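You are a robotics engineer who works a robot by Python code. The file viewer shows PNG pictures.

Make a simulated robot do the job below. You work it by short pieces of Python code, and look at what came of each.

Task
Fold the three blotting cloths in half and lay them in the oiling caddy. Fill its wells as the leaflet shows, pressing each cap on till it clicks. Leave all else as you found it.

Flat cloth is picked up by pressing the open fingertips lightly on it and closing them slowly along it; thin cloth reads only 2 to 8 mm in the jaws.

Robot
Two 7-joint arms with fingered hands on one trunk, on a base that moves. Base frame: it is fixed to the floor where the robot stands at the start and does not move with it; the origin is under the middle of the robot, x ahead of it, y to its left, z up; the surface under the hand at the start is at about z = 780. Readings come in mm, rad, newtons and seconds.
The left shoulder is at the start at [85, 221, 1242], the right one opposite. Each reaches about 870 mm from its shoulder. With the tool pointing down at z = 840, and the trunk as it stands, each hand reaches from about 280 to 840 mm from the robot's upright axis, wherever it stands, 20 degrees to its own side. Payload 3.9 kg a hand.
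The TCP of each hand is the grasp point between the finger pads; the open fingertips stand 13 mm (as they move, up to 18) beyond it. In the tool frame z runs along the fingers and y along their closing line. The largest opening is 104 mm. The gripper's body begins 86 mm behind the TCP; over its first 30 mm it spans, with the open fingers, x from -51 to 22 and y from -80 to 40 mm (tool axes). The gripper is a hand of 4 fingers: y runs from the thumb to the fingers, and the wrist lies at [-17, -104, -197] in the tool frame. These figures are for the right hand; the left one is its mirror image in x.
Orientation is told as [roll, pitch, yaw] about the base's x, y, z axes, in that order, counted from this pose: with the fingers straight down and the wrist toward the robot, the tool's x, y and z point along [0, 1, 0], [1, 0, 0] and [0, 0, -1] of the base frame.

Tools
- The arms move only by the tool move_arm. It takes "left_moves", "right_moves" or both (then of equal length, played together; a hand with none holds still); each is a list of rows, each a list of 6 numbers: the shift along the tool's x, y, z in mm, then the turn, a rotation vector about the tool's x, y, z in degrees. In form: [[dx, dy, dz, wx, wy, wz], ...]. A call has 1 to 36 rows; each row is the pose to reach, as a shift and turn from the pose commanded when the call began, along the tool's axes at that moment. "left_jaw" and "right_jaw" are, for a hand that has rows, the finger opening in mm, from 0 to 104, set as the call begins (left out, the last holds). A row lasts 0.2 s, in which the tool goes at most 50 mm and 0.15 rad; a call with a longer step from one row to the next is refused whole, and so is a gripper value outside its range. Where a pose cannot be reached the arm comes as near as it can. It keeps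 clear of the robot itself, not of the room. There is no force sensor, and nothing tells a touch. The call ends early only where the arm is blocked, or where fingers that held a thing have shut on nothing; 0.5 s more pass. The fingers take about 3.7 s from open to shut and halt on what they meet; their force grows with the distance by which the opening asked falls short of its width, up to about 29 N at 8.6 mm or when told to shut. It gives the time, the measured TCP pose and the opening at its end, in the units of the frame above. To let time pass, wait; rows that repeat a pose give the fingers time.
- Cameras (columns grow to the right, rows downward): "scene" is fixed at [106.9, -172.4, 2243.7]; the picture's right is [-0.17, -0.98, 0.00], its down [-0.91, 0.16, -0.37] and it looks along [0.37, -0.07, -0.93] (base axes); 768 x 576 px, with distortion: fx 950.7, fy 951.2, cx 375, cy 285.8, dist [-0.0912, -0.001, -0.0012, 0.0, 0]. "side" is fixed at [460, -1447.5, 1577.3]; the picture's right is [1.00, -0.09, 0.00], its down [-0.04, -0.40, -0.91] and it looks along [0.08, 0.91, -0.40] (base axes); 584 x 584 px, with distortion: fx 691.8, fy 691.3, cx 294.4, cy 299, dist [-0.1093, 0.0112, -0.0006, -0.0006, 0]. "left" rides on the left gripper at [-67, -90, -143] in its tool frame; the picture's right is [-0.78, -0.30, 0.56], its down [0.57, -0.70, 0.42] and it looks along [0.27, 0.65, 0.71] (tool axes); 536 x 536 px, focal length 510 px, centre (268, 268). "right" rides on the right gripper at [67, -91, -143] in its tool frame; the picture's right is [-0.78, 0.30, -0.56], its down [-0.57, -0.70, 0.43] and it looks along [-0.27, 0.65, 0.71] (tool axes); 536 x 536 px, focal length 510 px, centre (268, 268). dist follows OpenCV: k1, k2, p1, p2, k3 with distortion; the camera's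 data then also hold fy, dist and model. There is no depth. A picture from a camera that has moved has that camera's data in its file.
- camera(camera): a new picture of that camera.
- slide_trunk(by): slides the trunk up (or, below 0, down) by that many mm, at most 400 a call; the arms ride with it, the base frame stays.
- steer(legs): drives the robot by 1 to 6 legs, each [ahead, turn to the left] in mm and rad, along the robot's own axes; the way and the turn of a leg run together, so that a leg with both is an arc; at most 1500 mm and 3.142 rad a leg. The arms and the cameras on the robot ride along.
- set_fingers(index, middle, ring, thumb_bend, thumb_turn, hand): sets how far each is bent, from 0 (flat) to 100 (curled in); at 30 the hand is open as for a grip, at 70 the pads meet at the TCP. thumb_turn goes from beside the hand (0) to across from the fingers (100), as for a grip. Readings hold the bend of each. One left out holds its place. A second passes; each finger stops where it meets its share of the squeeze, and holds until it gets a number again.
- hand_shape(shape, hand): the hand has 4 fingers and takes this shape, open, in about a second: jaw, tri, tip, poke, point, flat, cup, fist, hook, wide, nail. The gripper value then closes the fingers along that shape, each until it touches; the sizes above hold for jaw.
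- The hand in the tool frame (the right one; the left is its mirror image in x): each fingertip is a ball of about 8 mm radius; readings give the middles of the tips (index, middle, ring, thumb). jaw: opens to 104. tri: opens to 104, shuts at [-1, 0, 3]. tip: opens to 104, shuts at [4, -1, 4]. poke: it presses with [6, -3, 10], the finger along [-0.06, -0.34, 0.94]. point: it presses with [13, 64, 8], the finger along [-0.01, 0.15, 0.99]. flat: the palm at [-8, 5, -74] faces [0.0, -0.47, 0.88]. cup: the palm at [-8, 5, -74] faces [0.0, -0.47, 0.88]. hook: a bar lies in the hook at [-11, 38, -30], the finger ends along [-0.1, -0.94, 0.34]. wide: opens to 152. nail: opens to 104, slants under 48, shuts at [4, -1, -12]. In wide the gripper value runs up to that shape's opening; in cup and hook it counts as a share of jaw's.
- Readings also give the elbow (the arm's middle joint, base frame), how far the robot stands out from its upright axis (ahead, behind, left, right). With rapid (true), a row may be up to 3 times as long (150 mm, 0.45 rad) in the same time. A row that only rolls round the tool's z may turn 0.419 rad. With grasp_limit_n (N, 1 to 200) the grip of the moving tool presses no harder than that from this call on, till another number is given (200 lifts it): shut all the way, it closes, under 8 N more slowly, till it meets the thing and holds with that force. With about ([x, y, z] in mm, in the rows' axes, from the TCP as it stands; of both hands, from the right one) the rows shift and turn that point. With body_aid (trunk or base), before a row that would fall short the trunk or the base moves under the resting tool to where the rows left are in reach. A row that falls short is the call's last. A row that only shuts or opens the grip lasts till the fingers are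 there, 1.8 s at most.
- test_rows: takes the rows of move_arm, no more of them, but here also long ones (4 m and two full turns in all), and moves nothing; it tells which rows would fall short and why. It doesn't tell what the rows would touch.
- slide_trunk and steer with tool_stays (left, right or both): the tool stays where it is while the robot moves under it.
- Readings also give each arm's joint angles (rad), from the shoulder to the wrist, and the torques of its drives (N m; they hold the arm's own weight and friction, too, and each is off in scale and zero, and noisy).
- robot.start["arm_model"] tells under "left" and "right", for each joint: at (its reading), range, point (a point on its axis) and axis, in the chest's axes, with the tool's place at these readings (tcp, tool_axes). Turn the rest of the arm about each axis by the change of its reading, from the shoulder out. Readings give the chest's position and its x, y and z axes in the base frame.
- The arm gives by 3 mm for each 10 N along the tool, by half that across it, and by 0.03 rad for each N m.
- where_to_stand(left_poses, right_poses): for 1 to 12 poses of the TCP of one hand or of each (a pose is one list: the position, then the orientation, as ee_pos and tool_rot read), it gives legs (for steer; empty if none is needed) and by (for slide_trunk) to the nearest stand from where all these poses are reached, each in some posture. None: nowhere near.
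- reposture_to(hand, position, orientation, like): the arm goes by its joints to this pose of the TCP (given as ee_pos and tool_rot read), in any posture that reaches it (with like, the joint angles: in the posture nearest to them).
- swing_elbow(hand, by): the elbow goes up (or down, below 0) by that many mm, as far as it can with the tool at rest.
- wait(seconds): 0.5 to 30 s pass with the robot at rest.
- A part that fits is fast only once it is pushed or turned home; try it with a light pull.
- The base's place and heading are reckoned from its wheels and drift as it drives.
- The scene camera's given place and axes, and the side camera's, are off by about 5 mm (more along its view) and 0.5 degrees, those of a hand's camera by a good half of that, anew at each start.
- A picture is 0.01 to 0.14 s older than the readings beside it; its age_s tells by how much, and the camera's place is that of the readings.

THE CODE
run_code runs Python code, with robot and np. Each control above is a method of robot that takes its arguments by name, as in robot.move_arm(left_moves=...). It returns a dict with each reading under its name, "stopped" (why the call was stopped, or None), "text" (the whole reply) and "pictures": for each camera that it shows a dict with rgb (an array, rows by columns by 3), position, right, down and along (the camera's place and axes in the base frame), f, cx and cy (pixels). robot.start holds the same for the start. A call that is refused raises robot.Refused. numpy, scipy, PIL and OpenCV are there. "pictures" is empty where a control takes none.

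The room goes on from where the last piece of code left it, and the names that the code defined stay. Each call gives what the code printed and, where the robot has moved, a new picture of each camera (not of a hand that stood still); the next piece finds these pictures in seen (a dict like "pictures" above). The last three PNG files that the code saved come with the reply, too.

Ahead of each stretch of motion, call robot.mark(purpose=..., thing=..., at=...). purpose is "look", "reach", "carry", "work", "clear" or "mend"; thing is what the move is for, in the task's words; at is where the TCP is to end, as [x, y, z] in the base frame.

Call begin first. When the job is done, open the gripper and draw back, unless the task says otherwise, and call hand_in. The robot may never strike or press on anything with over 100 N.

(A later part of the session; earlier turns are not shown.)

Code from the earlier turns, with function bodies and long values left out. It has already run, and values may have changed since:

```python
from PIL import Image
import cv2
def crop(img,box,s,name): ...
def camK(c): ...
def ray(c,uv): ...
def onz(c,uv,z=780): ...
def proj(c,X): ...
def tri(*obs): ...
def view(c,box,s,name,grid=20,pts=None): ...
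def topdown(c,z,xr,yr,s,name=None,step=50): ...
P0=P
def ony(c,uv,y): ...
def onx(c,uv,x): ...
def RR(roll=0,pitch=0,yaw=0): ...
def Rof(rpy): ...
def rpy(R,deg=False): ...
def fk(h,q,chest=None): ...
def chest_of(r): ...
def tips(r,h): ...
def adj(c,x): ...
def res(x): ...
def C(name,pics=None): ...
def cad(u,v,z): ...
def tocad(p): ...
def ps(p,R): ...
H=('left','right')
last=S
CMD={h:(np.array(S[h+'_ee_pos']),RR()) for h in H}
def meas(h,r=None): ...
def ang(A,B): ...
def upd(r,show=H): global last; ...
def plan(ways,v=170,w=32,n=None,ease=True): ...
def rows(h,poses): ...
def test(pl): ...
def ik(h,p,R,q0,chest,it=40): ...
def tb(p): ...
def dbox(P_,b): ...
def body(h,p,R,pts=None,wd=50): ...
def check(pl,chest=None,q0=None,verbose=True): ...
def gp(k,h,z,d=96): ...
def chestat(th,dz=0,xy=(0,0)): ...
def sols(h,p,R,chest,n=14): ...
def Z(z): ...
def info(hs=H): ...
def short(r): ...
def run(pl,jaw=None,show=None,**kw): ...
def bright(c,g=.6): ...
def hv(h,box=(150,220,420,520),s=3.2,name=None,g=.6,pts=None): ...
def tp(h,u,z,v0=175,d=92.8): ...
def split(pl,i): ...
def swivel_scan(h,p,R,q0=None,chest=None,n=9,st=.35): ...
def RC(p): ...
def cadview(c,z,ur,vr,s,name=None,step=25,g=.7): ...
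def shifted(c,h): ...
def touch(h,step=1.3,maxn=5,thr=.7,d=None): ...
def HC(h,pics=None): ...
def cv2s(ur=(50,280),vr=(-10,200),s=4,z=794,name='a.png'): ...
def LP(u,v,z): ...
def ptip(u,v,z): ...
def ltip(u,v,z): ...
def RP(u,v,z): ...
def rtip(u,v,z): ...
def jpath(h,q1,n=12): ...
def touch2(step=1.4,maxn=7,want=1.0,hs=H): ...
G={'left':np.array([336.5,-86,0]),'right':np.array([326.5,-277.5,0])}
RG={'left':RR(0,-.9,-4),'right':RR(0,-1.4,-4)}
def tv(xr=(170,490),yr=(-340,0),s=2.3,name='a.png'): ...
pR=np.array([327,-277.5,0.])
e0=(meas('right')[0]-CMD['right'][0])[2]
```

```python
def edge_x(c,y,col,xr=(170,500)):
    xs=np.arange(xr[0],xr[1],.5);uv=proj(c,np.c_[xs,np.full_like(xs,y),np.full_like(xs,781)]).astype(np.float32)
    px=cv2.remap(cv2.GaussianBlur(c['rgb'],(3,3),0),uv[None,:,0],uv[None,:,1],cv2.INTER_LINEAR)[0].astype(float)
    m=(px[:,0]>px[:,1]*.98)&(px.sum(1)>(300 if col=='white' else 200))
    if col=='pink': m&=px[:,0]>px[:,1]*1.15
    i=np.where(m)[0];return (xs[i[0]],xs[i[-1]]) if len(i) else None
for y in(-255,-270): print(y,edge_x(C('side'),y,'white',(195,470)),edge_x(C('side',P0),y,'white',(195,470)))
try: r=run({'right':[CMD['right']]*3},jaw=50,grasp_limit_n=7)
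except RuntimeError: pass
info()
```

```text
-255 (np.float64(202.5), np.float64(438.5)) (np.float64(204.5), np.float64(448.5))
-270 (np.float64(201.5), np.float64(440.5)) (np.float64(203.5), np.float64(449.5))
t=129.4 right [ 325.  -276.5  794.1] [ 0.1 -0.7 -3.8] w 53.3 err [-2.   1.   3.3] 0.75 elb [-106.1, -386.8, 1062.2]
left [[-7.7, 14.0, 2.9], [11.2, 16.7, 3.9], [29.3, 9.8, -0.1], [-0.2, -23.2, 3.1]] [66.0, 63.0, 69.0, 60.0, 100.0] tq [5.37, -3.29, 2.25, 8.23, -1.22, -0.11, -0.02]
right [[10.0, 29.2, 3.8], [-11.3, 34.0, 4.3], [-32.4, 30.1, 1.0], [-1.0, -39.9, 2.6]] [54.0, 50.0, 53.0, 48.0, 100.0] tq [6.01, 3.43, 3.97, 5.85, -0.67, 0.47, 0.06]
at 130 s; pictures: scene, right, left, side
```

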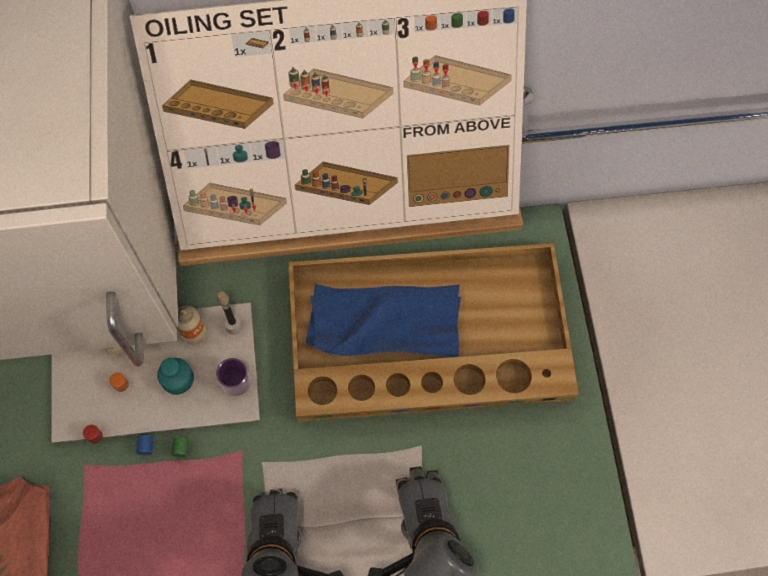

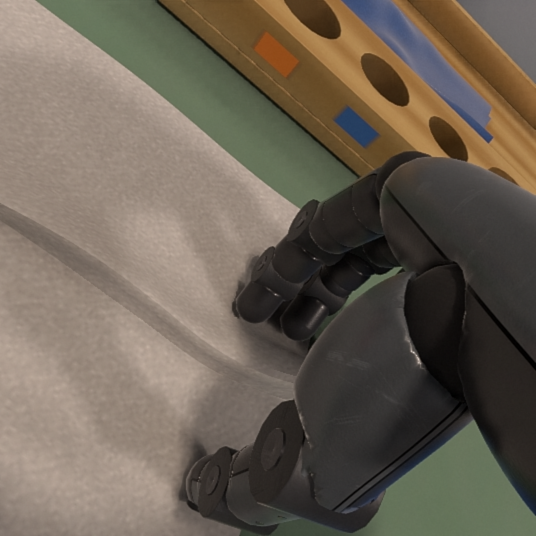

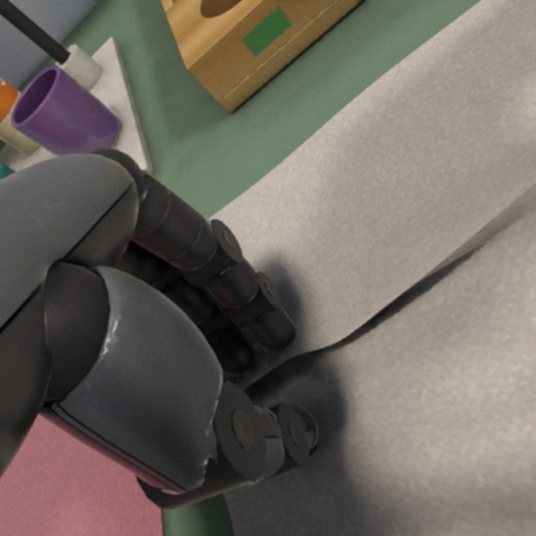

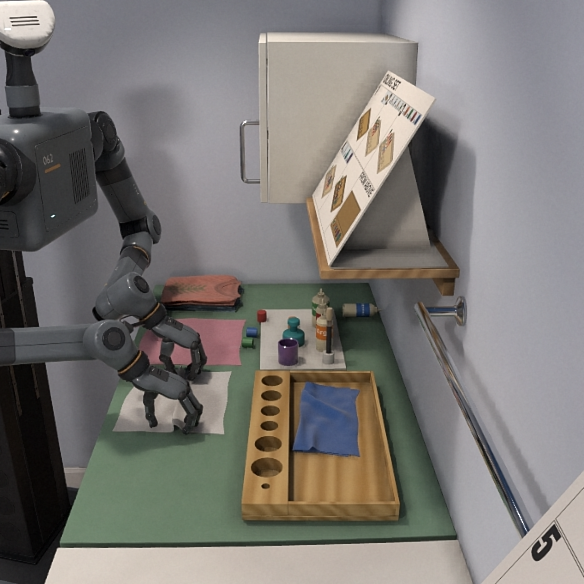

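```python
tv();view(bright(seen['side'],.8),(100,330,260,450),7,'b.png',10)
for y in(-255,-270): print(y,edge_x(C('side'),y,'white',(195,470)))
print(tips(last,'left'),tips(last,'right'))
```

```text
-255 (np.float64(208.5), np.float64(425.5))
-270 (np.float64(206.5), np.float64(425.5))
[[347.  -95.8 793.3]
 [351.1 -77.2 792.3]
 [345.6 -58.6 796.3]
 [310.5 -85.6 792.9]] [[ 354.8 -268.4  790.7]
 [ 358.2 -290.   790.2]
 [ 352.9 -310.8  793.4]
 [ 285.2 -274.9  791. ]]
at 130 s; pictures: a.png, b.png
```

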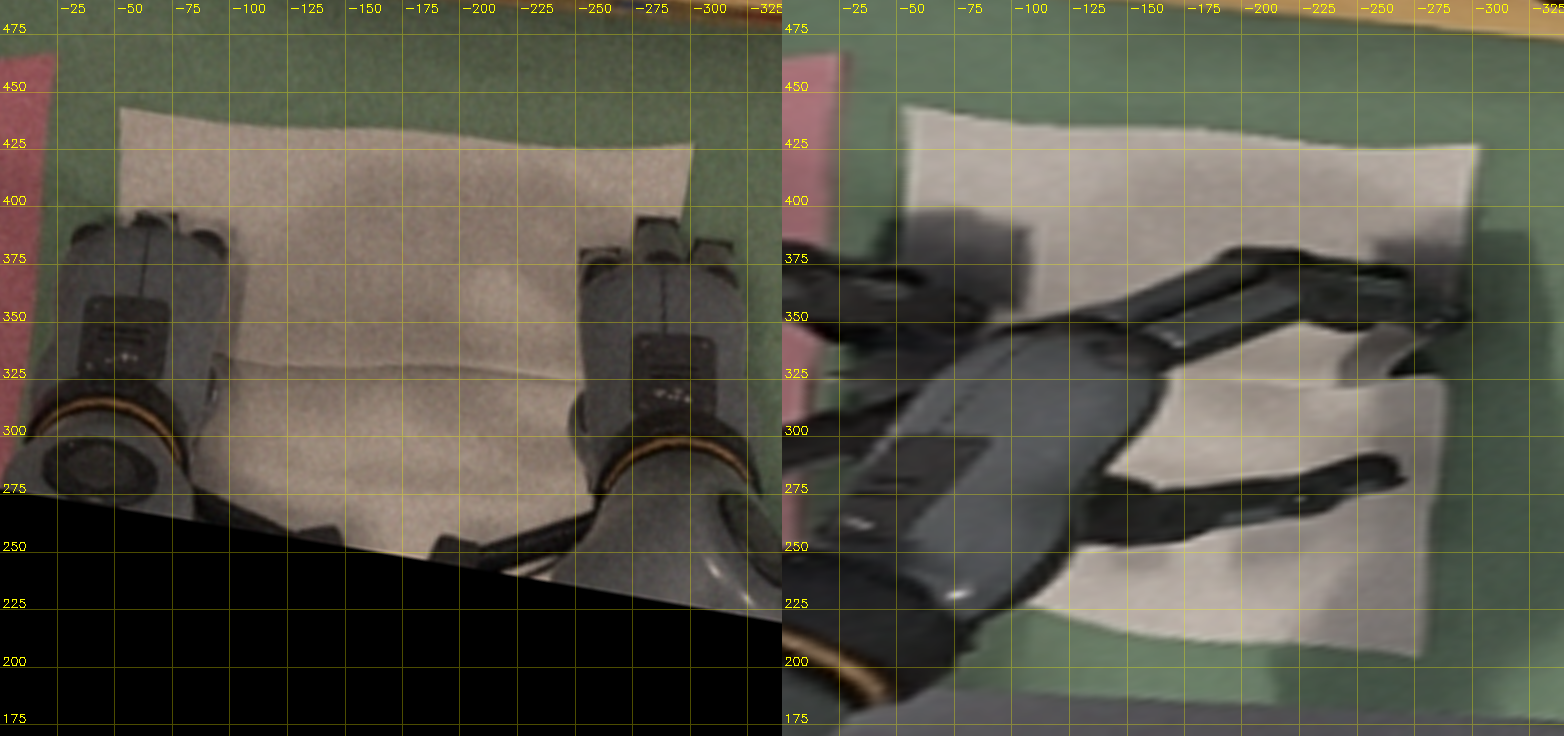

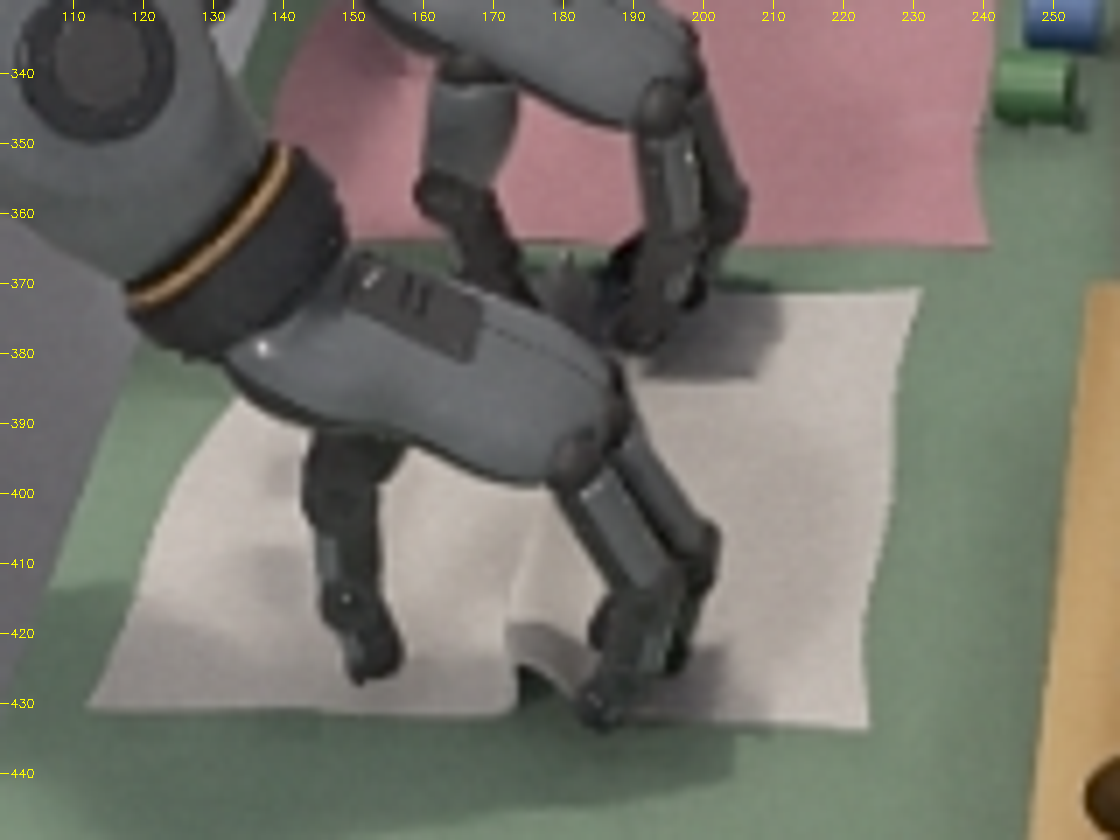

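```python
robot.mark(purpose='work',thing='white blotting cloth (pinch its middle line and lift to fold it)',at=[float(a) for a in G['right']+Z(910)])
pR=CMD['right'][0].copy();pL=CMD['left'][0]-Z(1.6);RLc=CMD['left'][1]
def piv(deg,dz=0): return (pR+Z(dz+40*np.sin(np.radians(deg))),RR(0,-1.4-deg,-4))
pl={'right':[piv(4,.8),piv(4.4,.8),piv(2.5,.6),piv(.3,.6),piv(0,.8)]+[piv(0,1.0+.1*i) for i in range(5)],
    'left':[(pL+Z(.1*i),RLc) for i in range(10)]}
try: r=run(pl,jaw=0,grasp_limit_n=200)
except RuntimeError: pass
info()
```

```text
STOPPED: stopped in row 5 (right hand): the held thing left the tool; the commanded pose is now the measured one
t=131.4 right [ 327.8 -277.   795.9] [-0.2 -2.1 -4.1] w 0.0 err [0.8 0.5 3.7] 0.75 elb [-109.1, -383.1, 1060.9]
t=131.4 left [334.4 -88.8 798.1] [-0.2 -0.6 -4.3] w 0.0 err [-0.3 -1.5  3.2] 0.58 elb [219.0, 280.9, 1021.0]
[]
left [[-6.6, 6.0, 4.6], [11.0, 6.3, 4.0], [29.0, -0.4, -0.7], [-0.3, -6.9, 2.0]] [70.0, 70.0, 72.0, 68.0, 100.0] tq [3.88, -2.23, 1.79, 6.6, -0.99, -0.12, -0.06]
right [[7.0, 6.3, 4.9], [-11.0, 11.4, 4.9], [-29.3, 6.4, -0.5], [0.0, -8.3, 3.1]] [70.0, 67.0, 70.0, 71.0, 100.0] tq [2.97, 3.0, 3.01, 6.99, -0.43, 0.03, 0.08]
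at 132 s; pictures: scene, right, left, side
```

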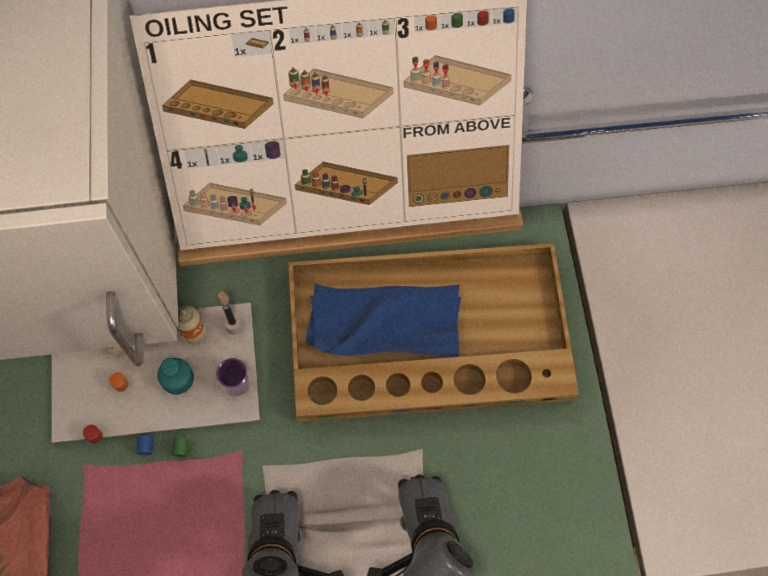

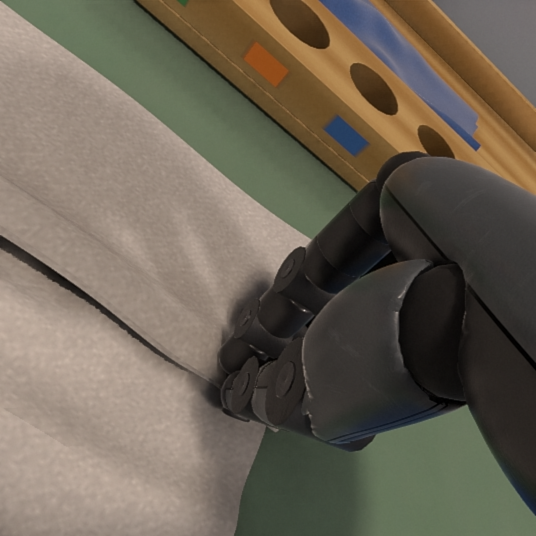

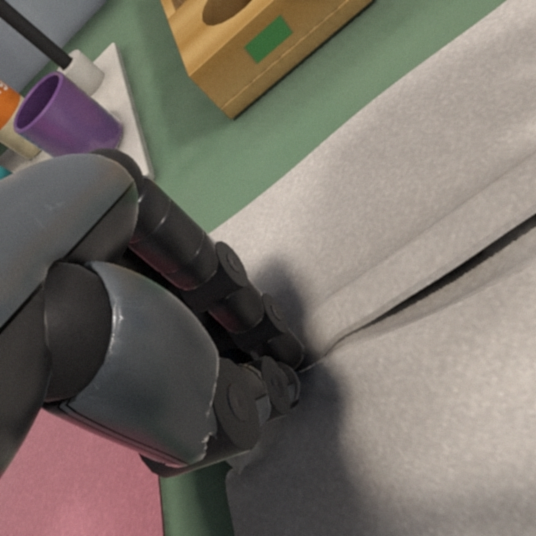

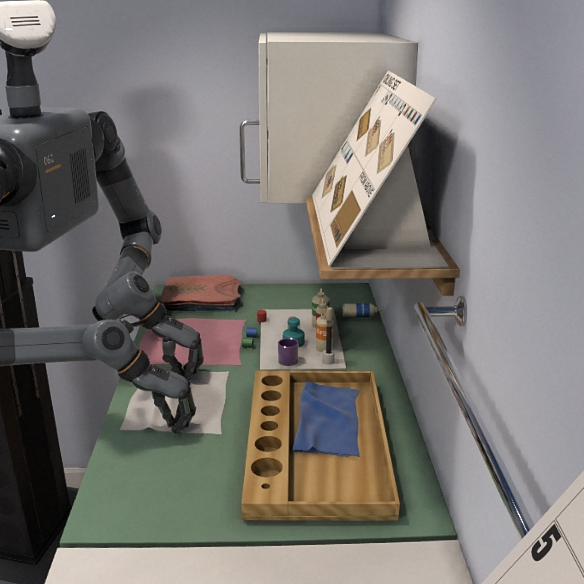

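```python
tv();view(bright(seen['side'],.8),(100,330,260,450),7,'b.png',10)
for y in(-255,-270): print(y,edge_x(C('side'),y,'white',(195,470)))
print(tips(last,'left'),tips(last,'right'))
```

```text
-255 (np.float64(221.5), np.float64(420.5))
-270 (np.float64(221.5), np.float64(420.5))
[[339.9 -95.9 793.6]
 [341.5 -78.3 794.1]
 [336.2 -59.8 798.7]
 [327.5 -88.6 796. ]] [[ 334.8 -270.5  791.2]
 [ 338.5 -288.8  791.5]
 [ 332.  -306.7  796.7]
 [ 319.6 -276.4  792.5]]
at 132 s; pictures: a.png, b.png
```

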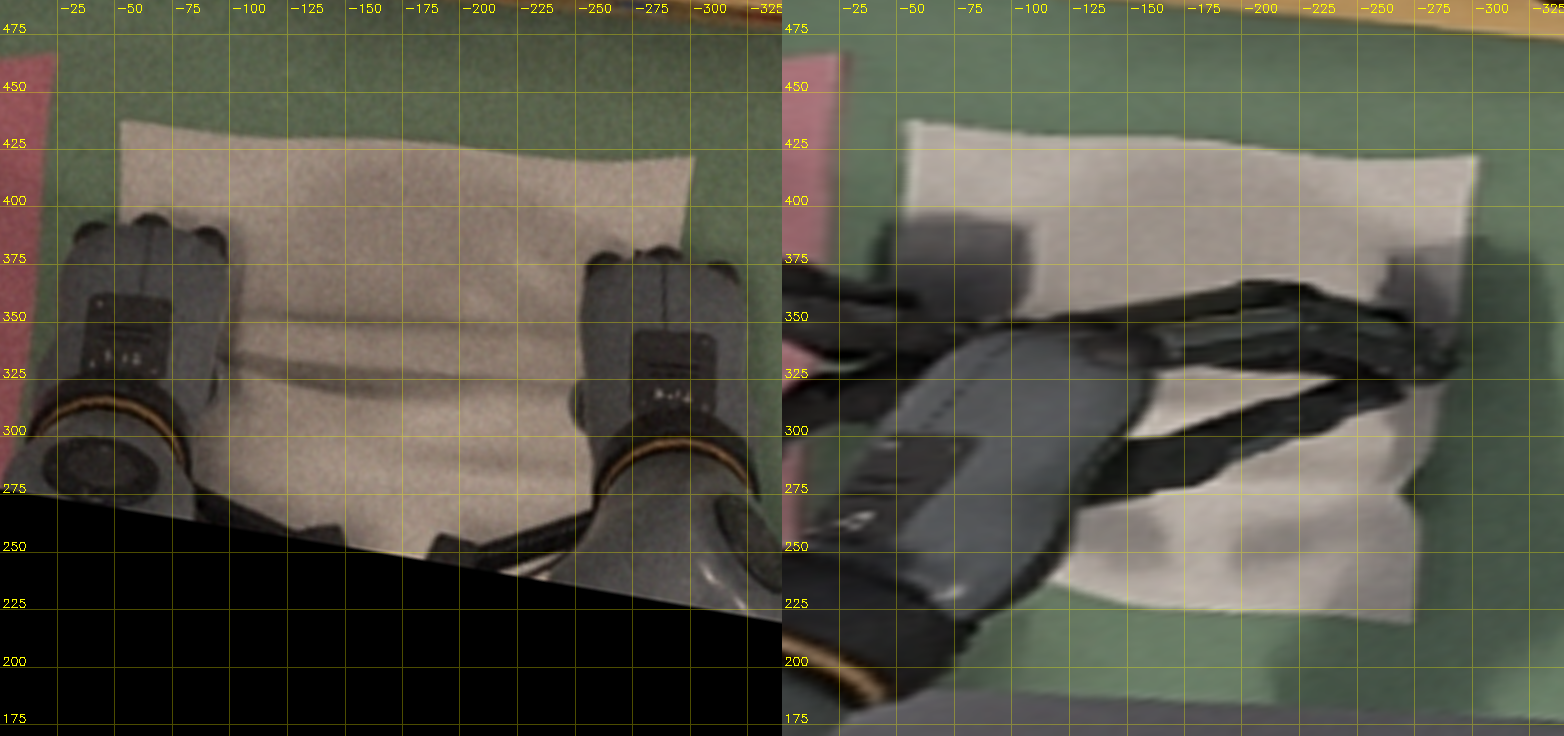

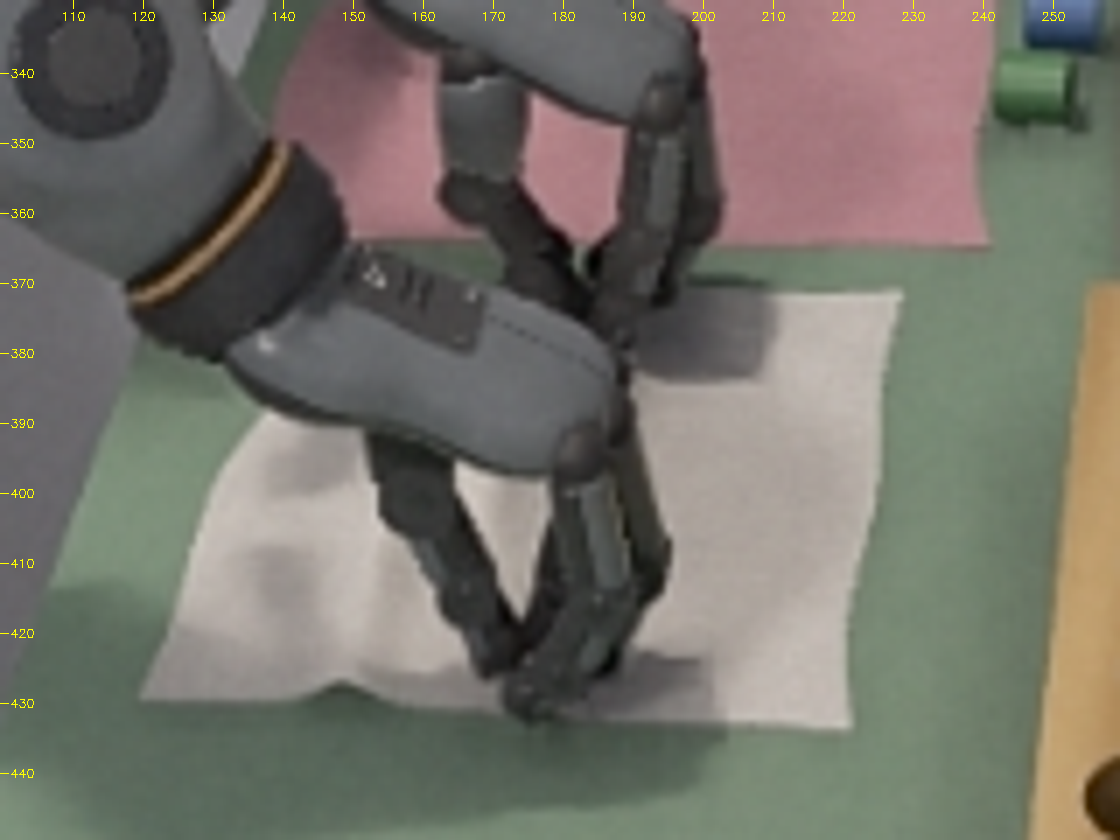

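```python
view(bright(seen['right'],.7),(120,280,340,480),5,'a.png',20,proj(HC('right'),tips(last,'right')))
view(bright(seen['left'],.7),(190,280,410,500),5,'b.png',20,proj(HC('left'),tips(last,'left')))
```

```text
at 132 s; pictures: a.png, b.png
```

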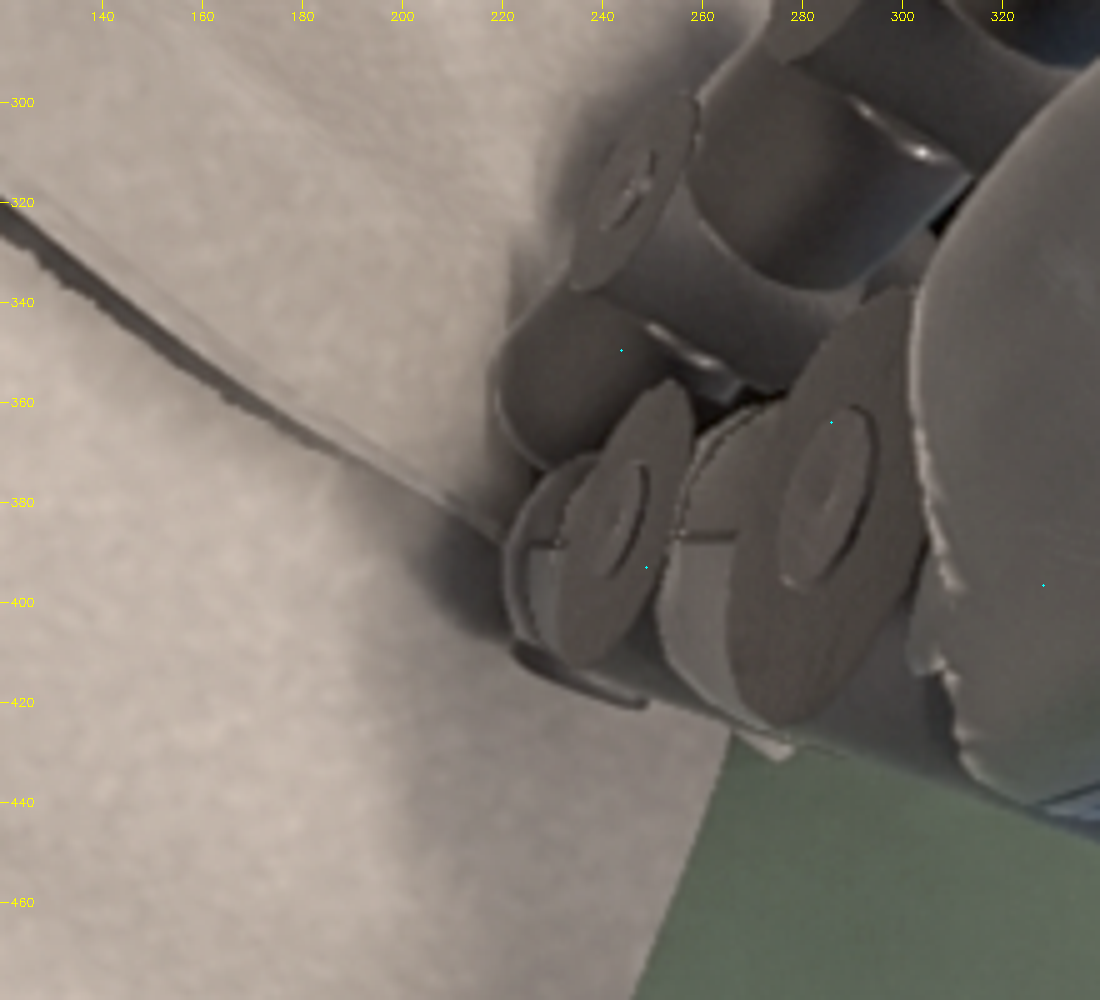

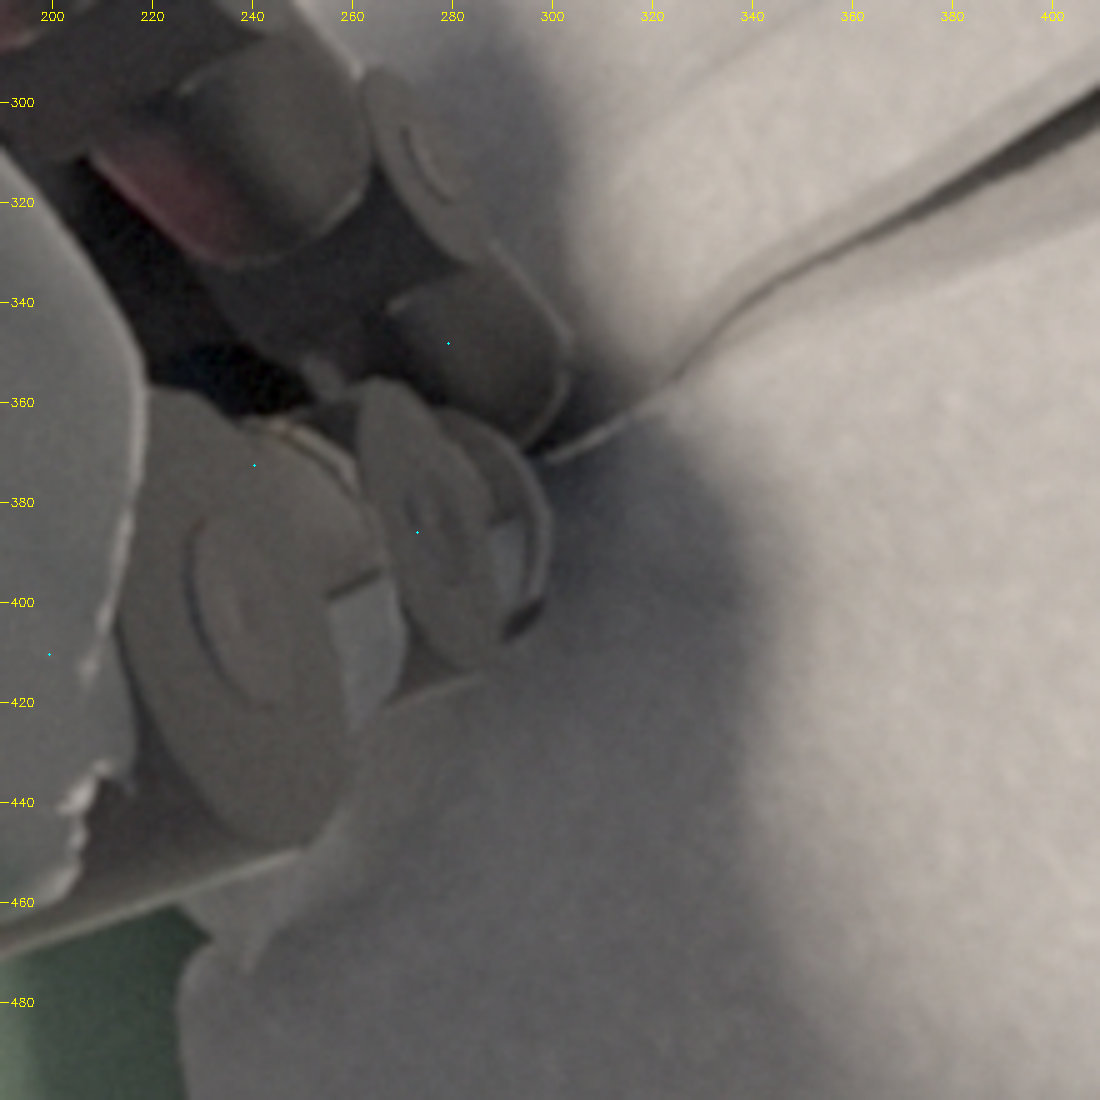

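```python
robot.mark(purpose='mend',thing='white blotting cloth (spread it and gather again from a wider opening)',at=[325,-277,793])
RG={'left':RR(0,-.6,-4),'right':RR(0,-.9,-4)}
zf={'left':794.0,'right':792.8};tgt={'left':np.array([335.5,-87.5,0]),'right':np.array([325,-275.5,0])}
N=18
pl={h:[((CMD[h][0]*[1,1,0])*(1-i/N)+tgt[h]*i/N+Z(CMD[h][0][2]-1.5+(zf[h]-CMD[h][0][2]+1.5)*min(1,i/7)),RG[h]) for i in range(1,N+1)] for h in H}
try: r=run(pl,jaw=104)
except RuntimeError: pass
info()
```

```text
t=136.2 left [336.3 -88.  794. ] [ 0.  -0.9 -3.9] w 95.2 err [ 0.8 -0.5  0. ] 0.33 elb [217.9, 280.1, 1021.2]
t=136.2 right [ 326.1 -276.4  793.2] [-0.1 -1.  -4.2] w 89.0 err [ 1.1 -0.9  0.4] 0.23 elb [-107.0, -383.9, 1061.0]
left [[-12.3, 58.4, 2.8], [10.8, 59.4, 4.6], [34.5, 59.2, 0.1], [0.3, -59.4, 1.0]] [31.0, 30.0, 30.0, 36.0, 97.0] tq [2.88, -1.54, 1.16, 6.87, -0.54, -0.28, -0.17]
right [[12.6, 59.2, 2.7], [-10.6, 60.5, 4.2], [-34.9, 59.9, -1.1], [-0.3, -55.4, 1.2]] [32.0, 30.0, 30.0, 40.0, 98.0] tq [1.62, 2.79, 2.24, 6.17, -0.28, 0.11, 0.17]
at 136 s; pictures: scene, right, left, side
```

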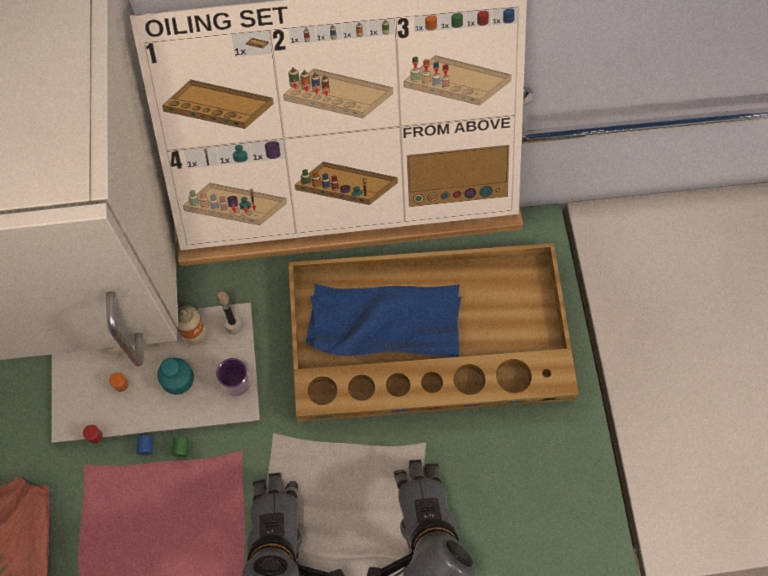

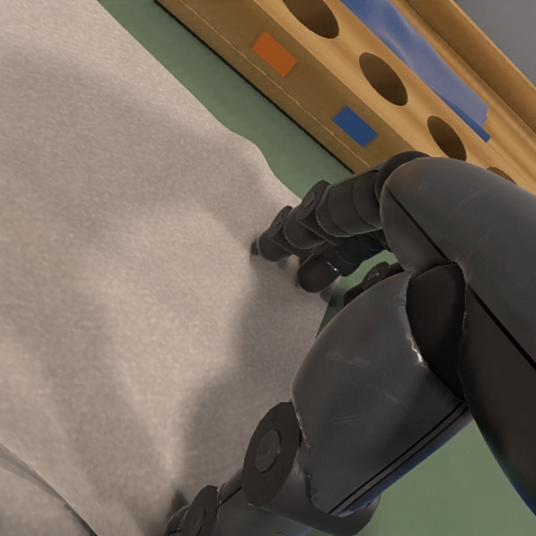

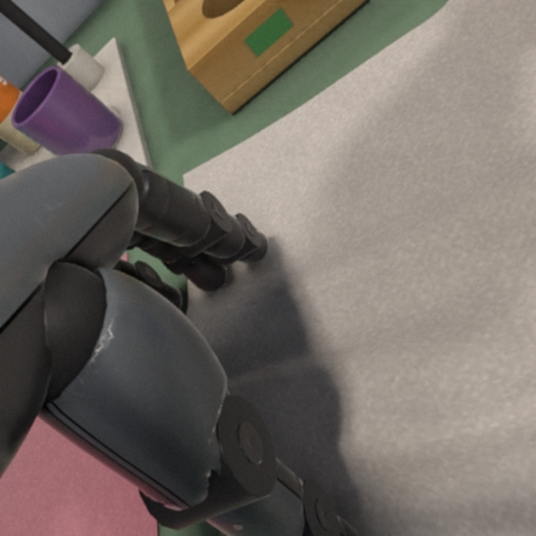

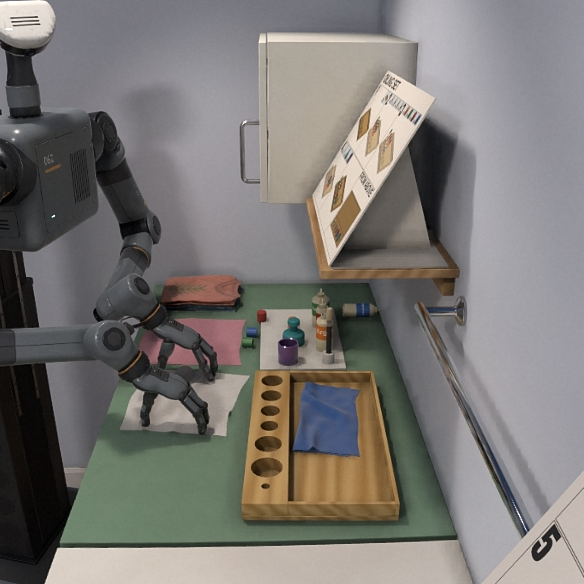

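```python
tv();view(bright(seen['side'],.8),(100,330,260,450),7,'b.png',10)
for y in(-255,-270): print(y,edge_x(C('side'),y,'white',(185,470)))
print(tips(last,'left'),tips(last,'right'))
```

```text
-255 (np.float64(221.0), np.float64(434.5))
-270 (np.float64(220.5), np.float64(433.0))
[[ 393.8 -104.2  792.1]
 [ 396.4  -81.3  790.4]
 [ 397.7  -57.6  794.8]
 [ 277.1  -83.7  792. ]] [[ 386.1 -268.2  791.5]
 [ 385.7 -291.4  790.1]
 [ 383.3 -315.6  795.4]
 [ 270.9 -272.7  791.1]]
at 136 s; pictures: a.png, b.png
```

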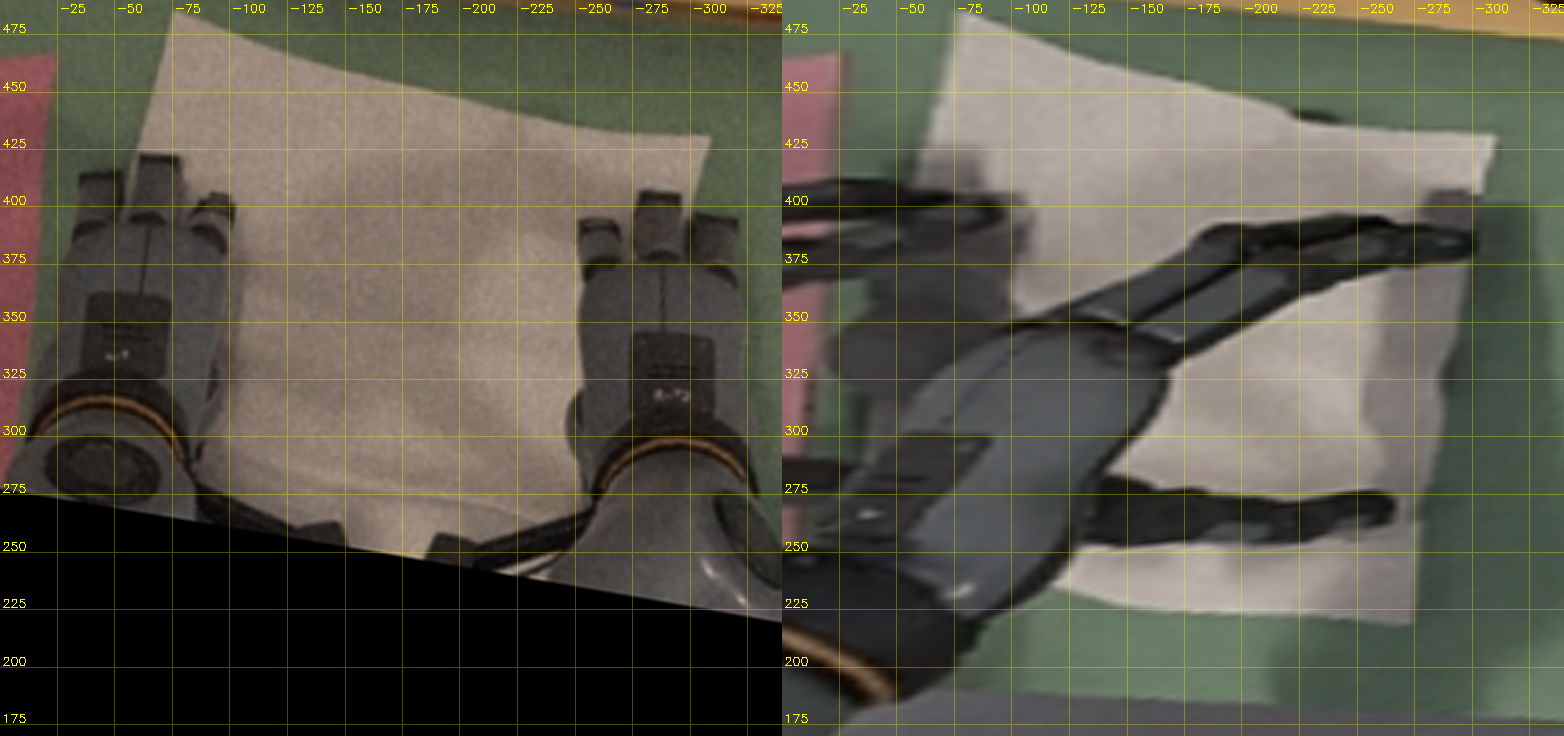

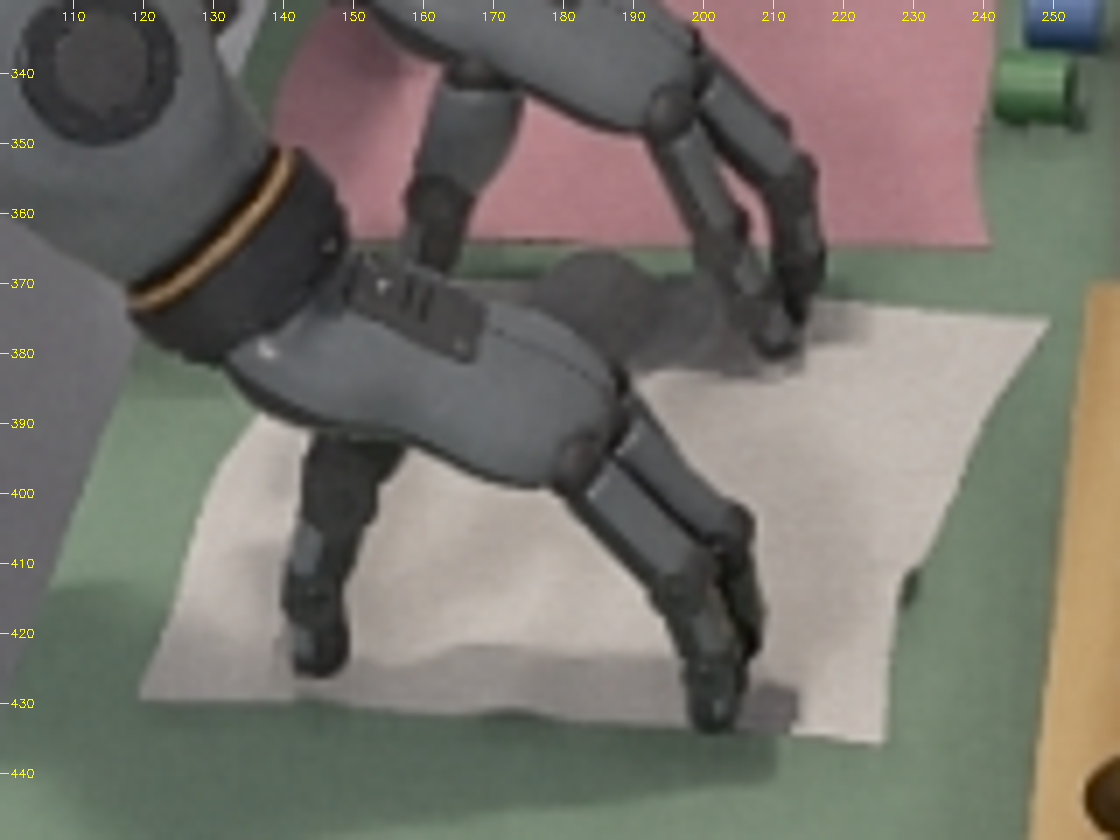

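```python
Rth=RR(0,-4,-4);th=np.array([0.3,-59.5,1.2])
def thp(x,y,z): return np.array([x,y,z],float)-Rth@th
p0=CMD['right'][0]
pl=plan({'right':[(p0+Z(12),RR(0,-2,-4)),(thp(238,-262,803),Rth),(thp(236,-262,792),Rth)]},v=80)
pl2={'right':pl['right']+[(thp(200,-259,789),Rth)]};check(pl2);test(pl2)
r=run(pl);print(tips(r,'right'))
def press(h,give=1.6,step=1.5,maxn=6,e0=None):
    e0=(meas(h)[0]-CMD[h][0])[2] if e0 is None else e0
    for i in range(maxn):
        r=run({h:[(CMD[h][0]-Z(step),CMD[h][1])]},show=[]);g=(meas(h)[0]-CMD[h][0])[2]-e0
        print(h,meas(h)[0],round(g,1),r[h+'_joint torques'])
        if g>give: return True
    return False
if press('right',1.4):
    p0=CMD['right'][0];r=run(plan({'right':[(p0+[-37,5,0],Rth)]},v=40));print(tips(r,'right'))
```

```text
right N 7 ikerr 0.1 q [-0.56, 0.75, -0.67, 2.15, -0.37, -0.67, 0.86] elb [-176.  -360.9 1090.3] {}
arm-arm (10, 0)
test 7 every row is in reach
right fingertips at the last pose, as now bent (base frame): [[319.0, -256.0, 795.0], [318.0, -279.0, 793.0], [316.0, -303.0, 797.0], [204.0, -259.0, 789.0]]
t=140.4 right [ 294.6 -266.1  796.2] [ 0.1 -3.8 -4.2] w 100.8 err [-0.5  0.3 -1.1] 0.3 elb [-145.2, -368.0, 1071.9]
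[[ 354.6 -257.8  797.4]
 [ 353.2 -280.9  796. ]
 [ 351.6 -305.3  801.2]
 [ 234.7 -261.4  790.5]]
right [ 295.1 -266.7  795.3] 0.6 [1.54, 3.58, 2.37, 7.75, -0.55, 0.2, 0.08]
right [ 295.  -266.8  794.6] 1.4 [0.99, 3.74, 1.93, 6.86, -0.4, 0.08, 0.07]
right [ 294.8 -266.4  793.5] 1.8 [0.85, 3.78, 1.88, 6.12, -0.35, 0.09, 0.06]
t=145.3 right [ 260.3 -261.2  796.1] [ 0.  -3.5 -3.9] w 88.0 err [2.2 0.2 3.3] 0.52 elb [-175.1, -359.9, 1087.9]
[[ 320.3 -252.7  797. ]
 [ 319.  -275.7  795.6]
 [ 317.5 -300.1  800.8]
 [ 213.4 -257.1  790.4]]
at 146 s; pictures: scene, right, side
```

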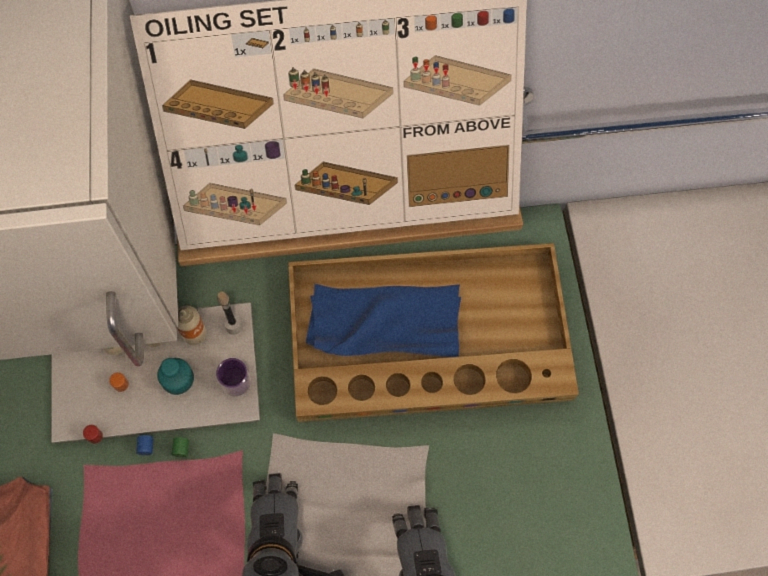

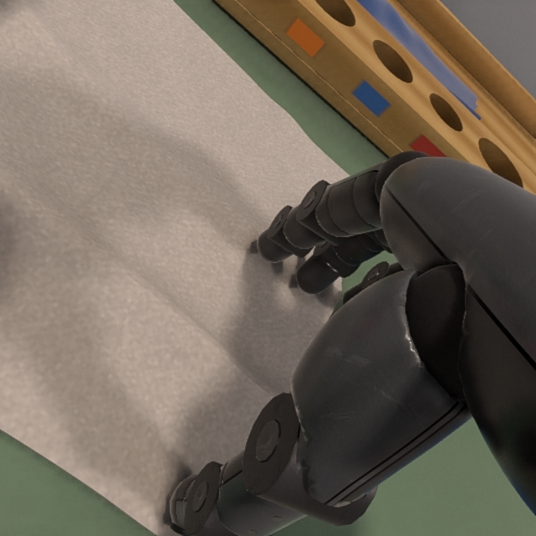

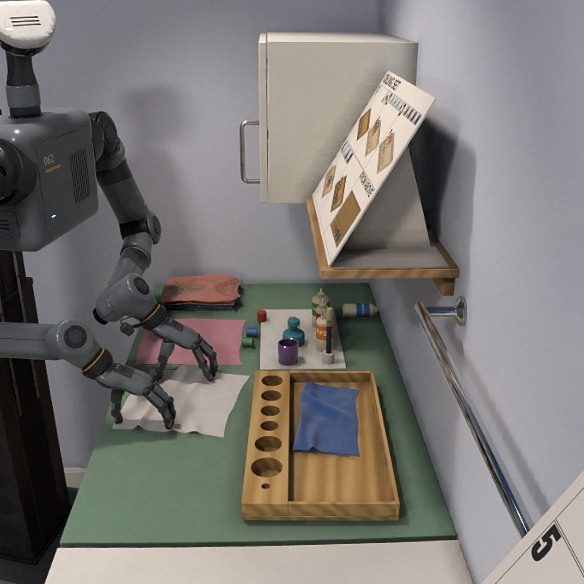

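```python
tv(xr=(160,500));view(bright(seen['side'],.8),(90,330,260,450),7,'b.png',10)
```

```text
at 146 s; pictures: a.png, b.png
```

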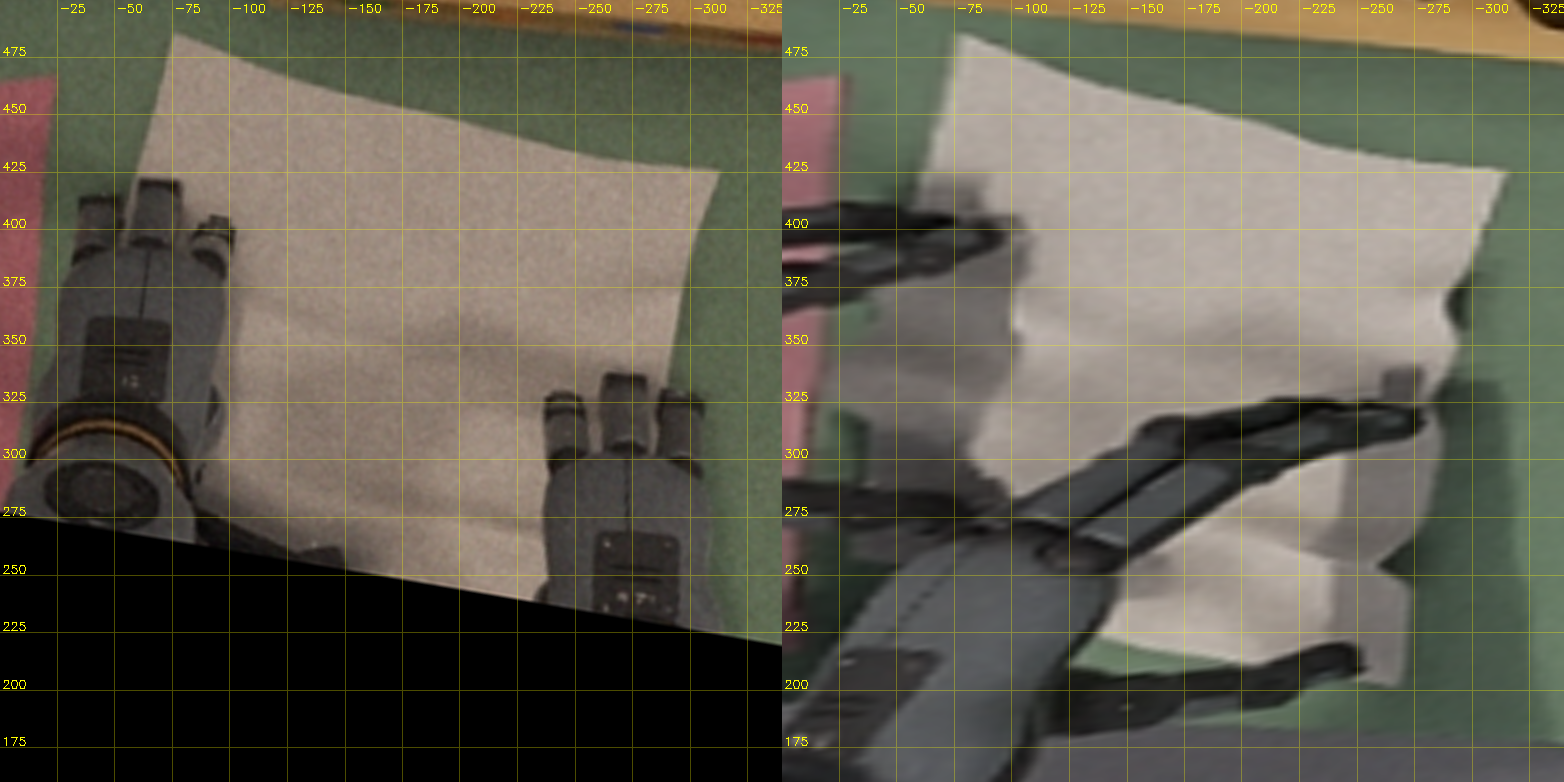

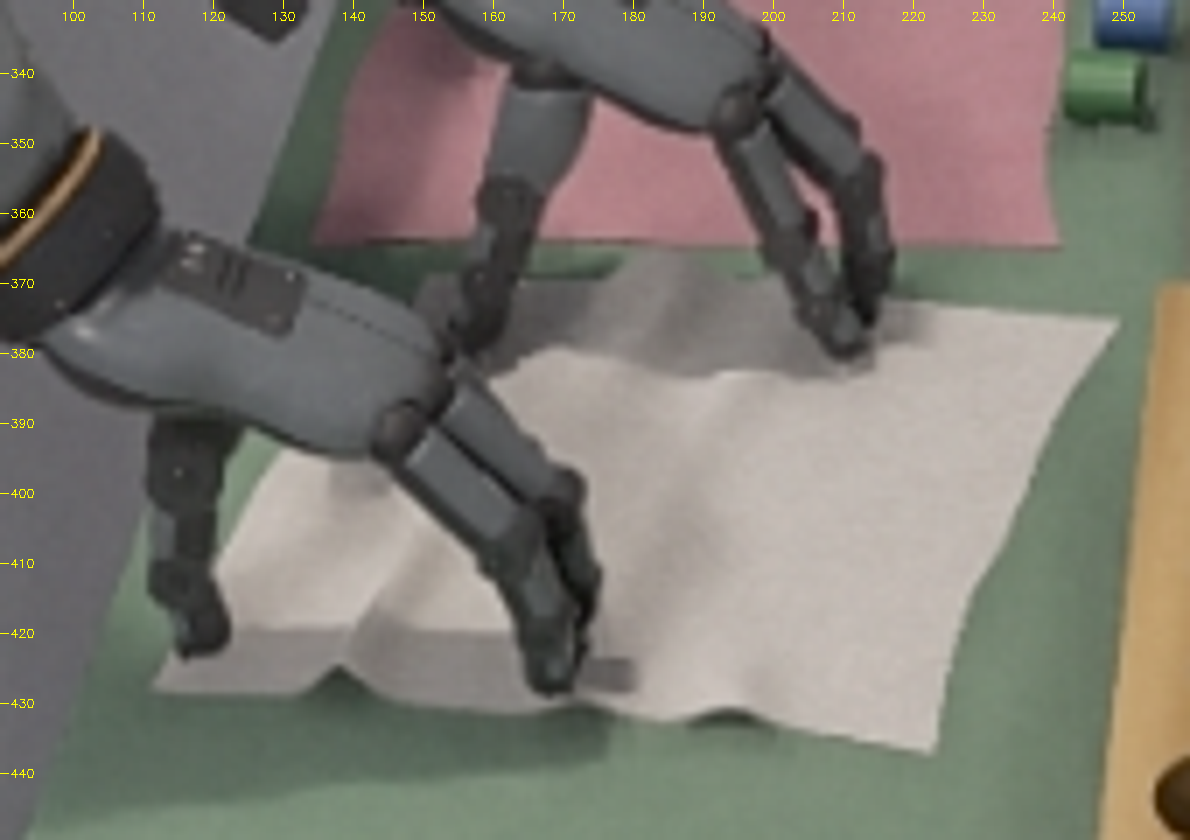

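```python
import inspect
info()
print(CMD)
```

```text
left [[-12.3, 58.4, 2.8], [10.8, 59.4, 4.6], [34.5, 59.2, 0.1], [-0.3, -60.7, 0.8]] [31.0, 30.0, 30.0, 29.0, 97.0] tq [3.88, -1.71, 2.38, 6.1, -0.68, -0.28, -0.08]
right [[12.6, 59.2, 2.7], [-10.5, 59.4, 4.1], [-34.9, 59.9, -1.1], [0.9, -47.3, 2.8]] [32.0, 30.0, 30.0, 38.0, 98.0] tq [-7.12, 3.93, -1.28, 3.51, 0.61, -0.34, 0.11]
{'left': (array([335.5, -87.5, 794. ]), array([[ 0.1,  1. ,  0. ],
       [ 1. , -0.1, -0. ],
       [-0. ,  0. , -1. ]])), 'right': (array([ 258.1, -261.4,  792.8]), array([[ 0.1,  1. ,  0.1],
       [ 1. , -0.1, -0. ],
       [ 0. ,  0.1, -1. ]]))}
at 146 s; pictures: none, as the robot has not moved
```

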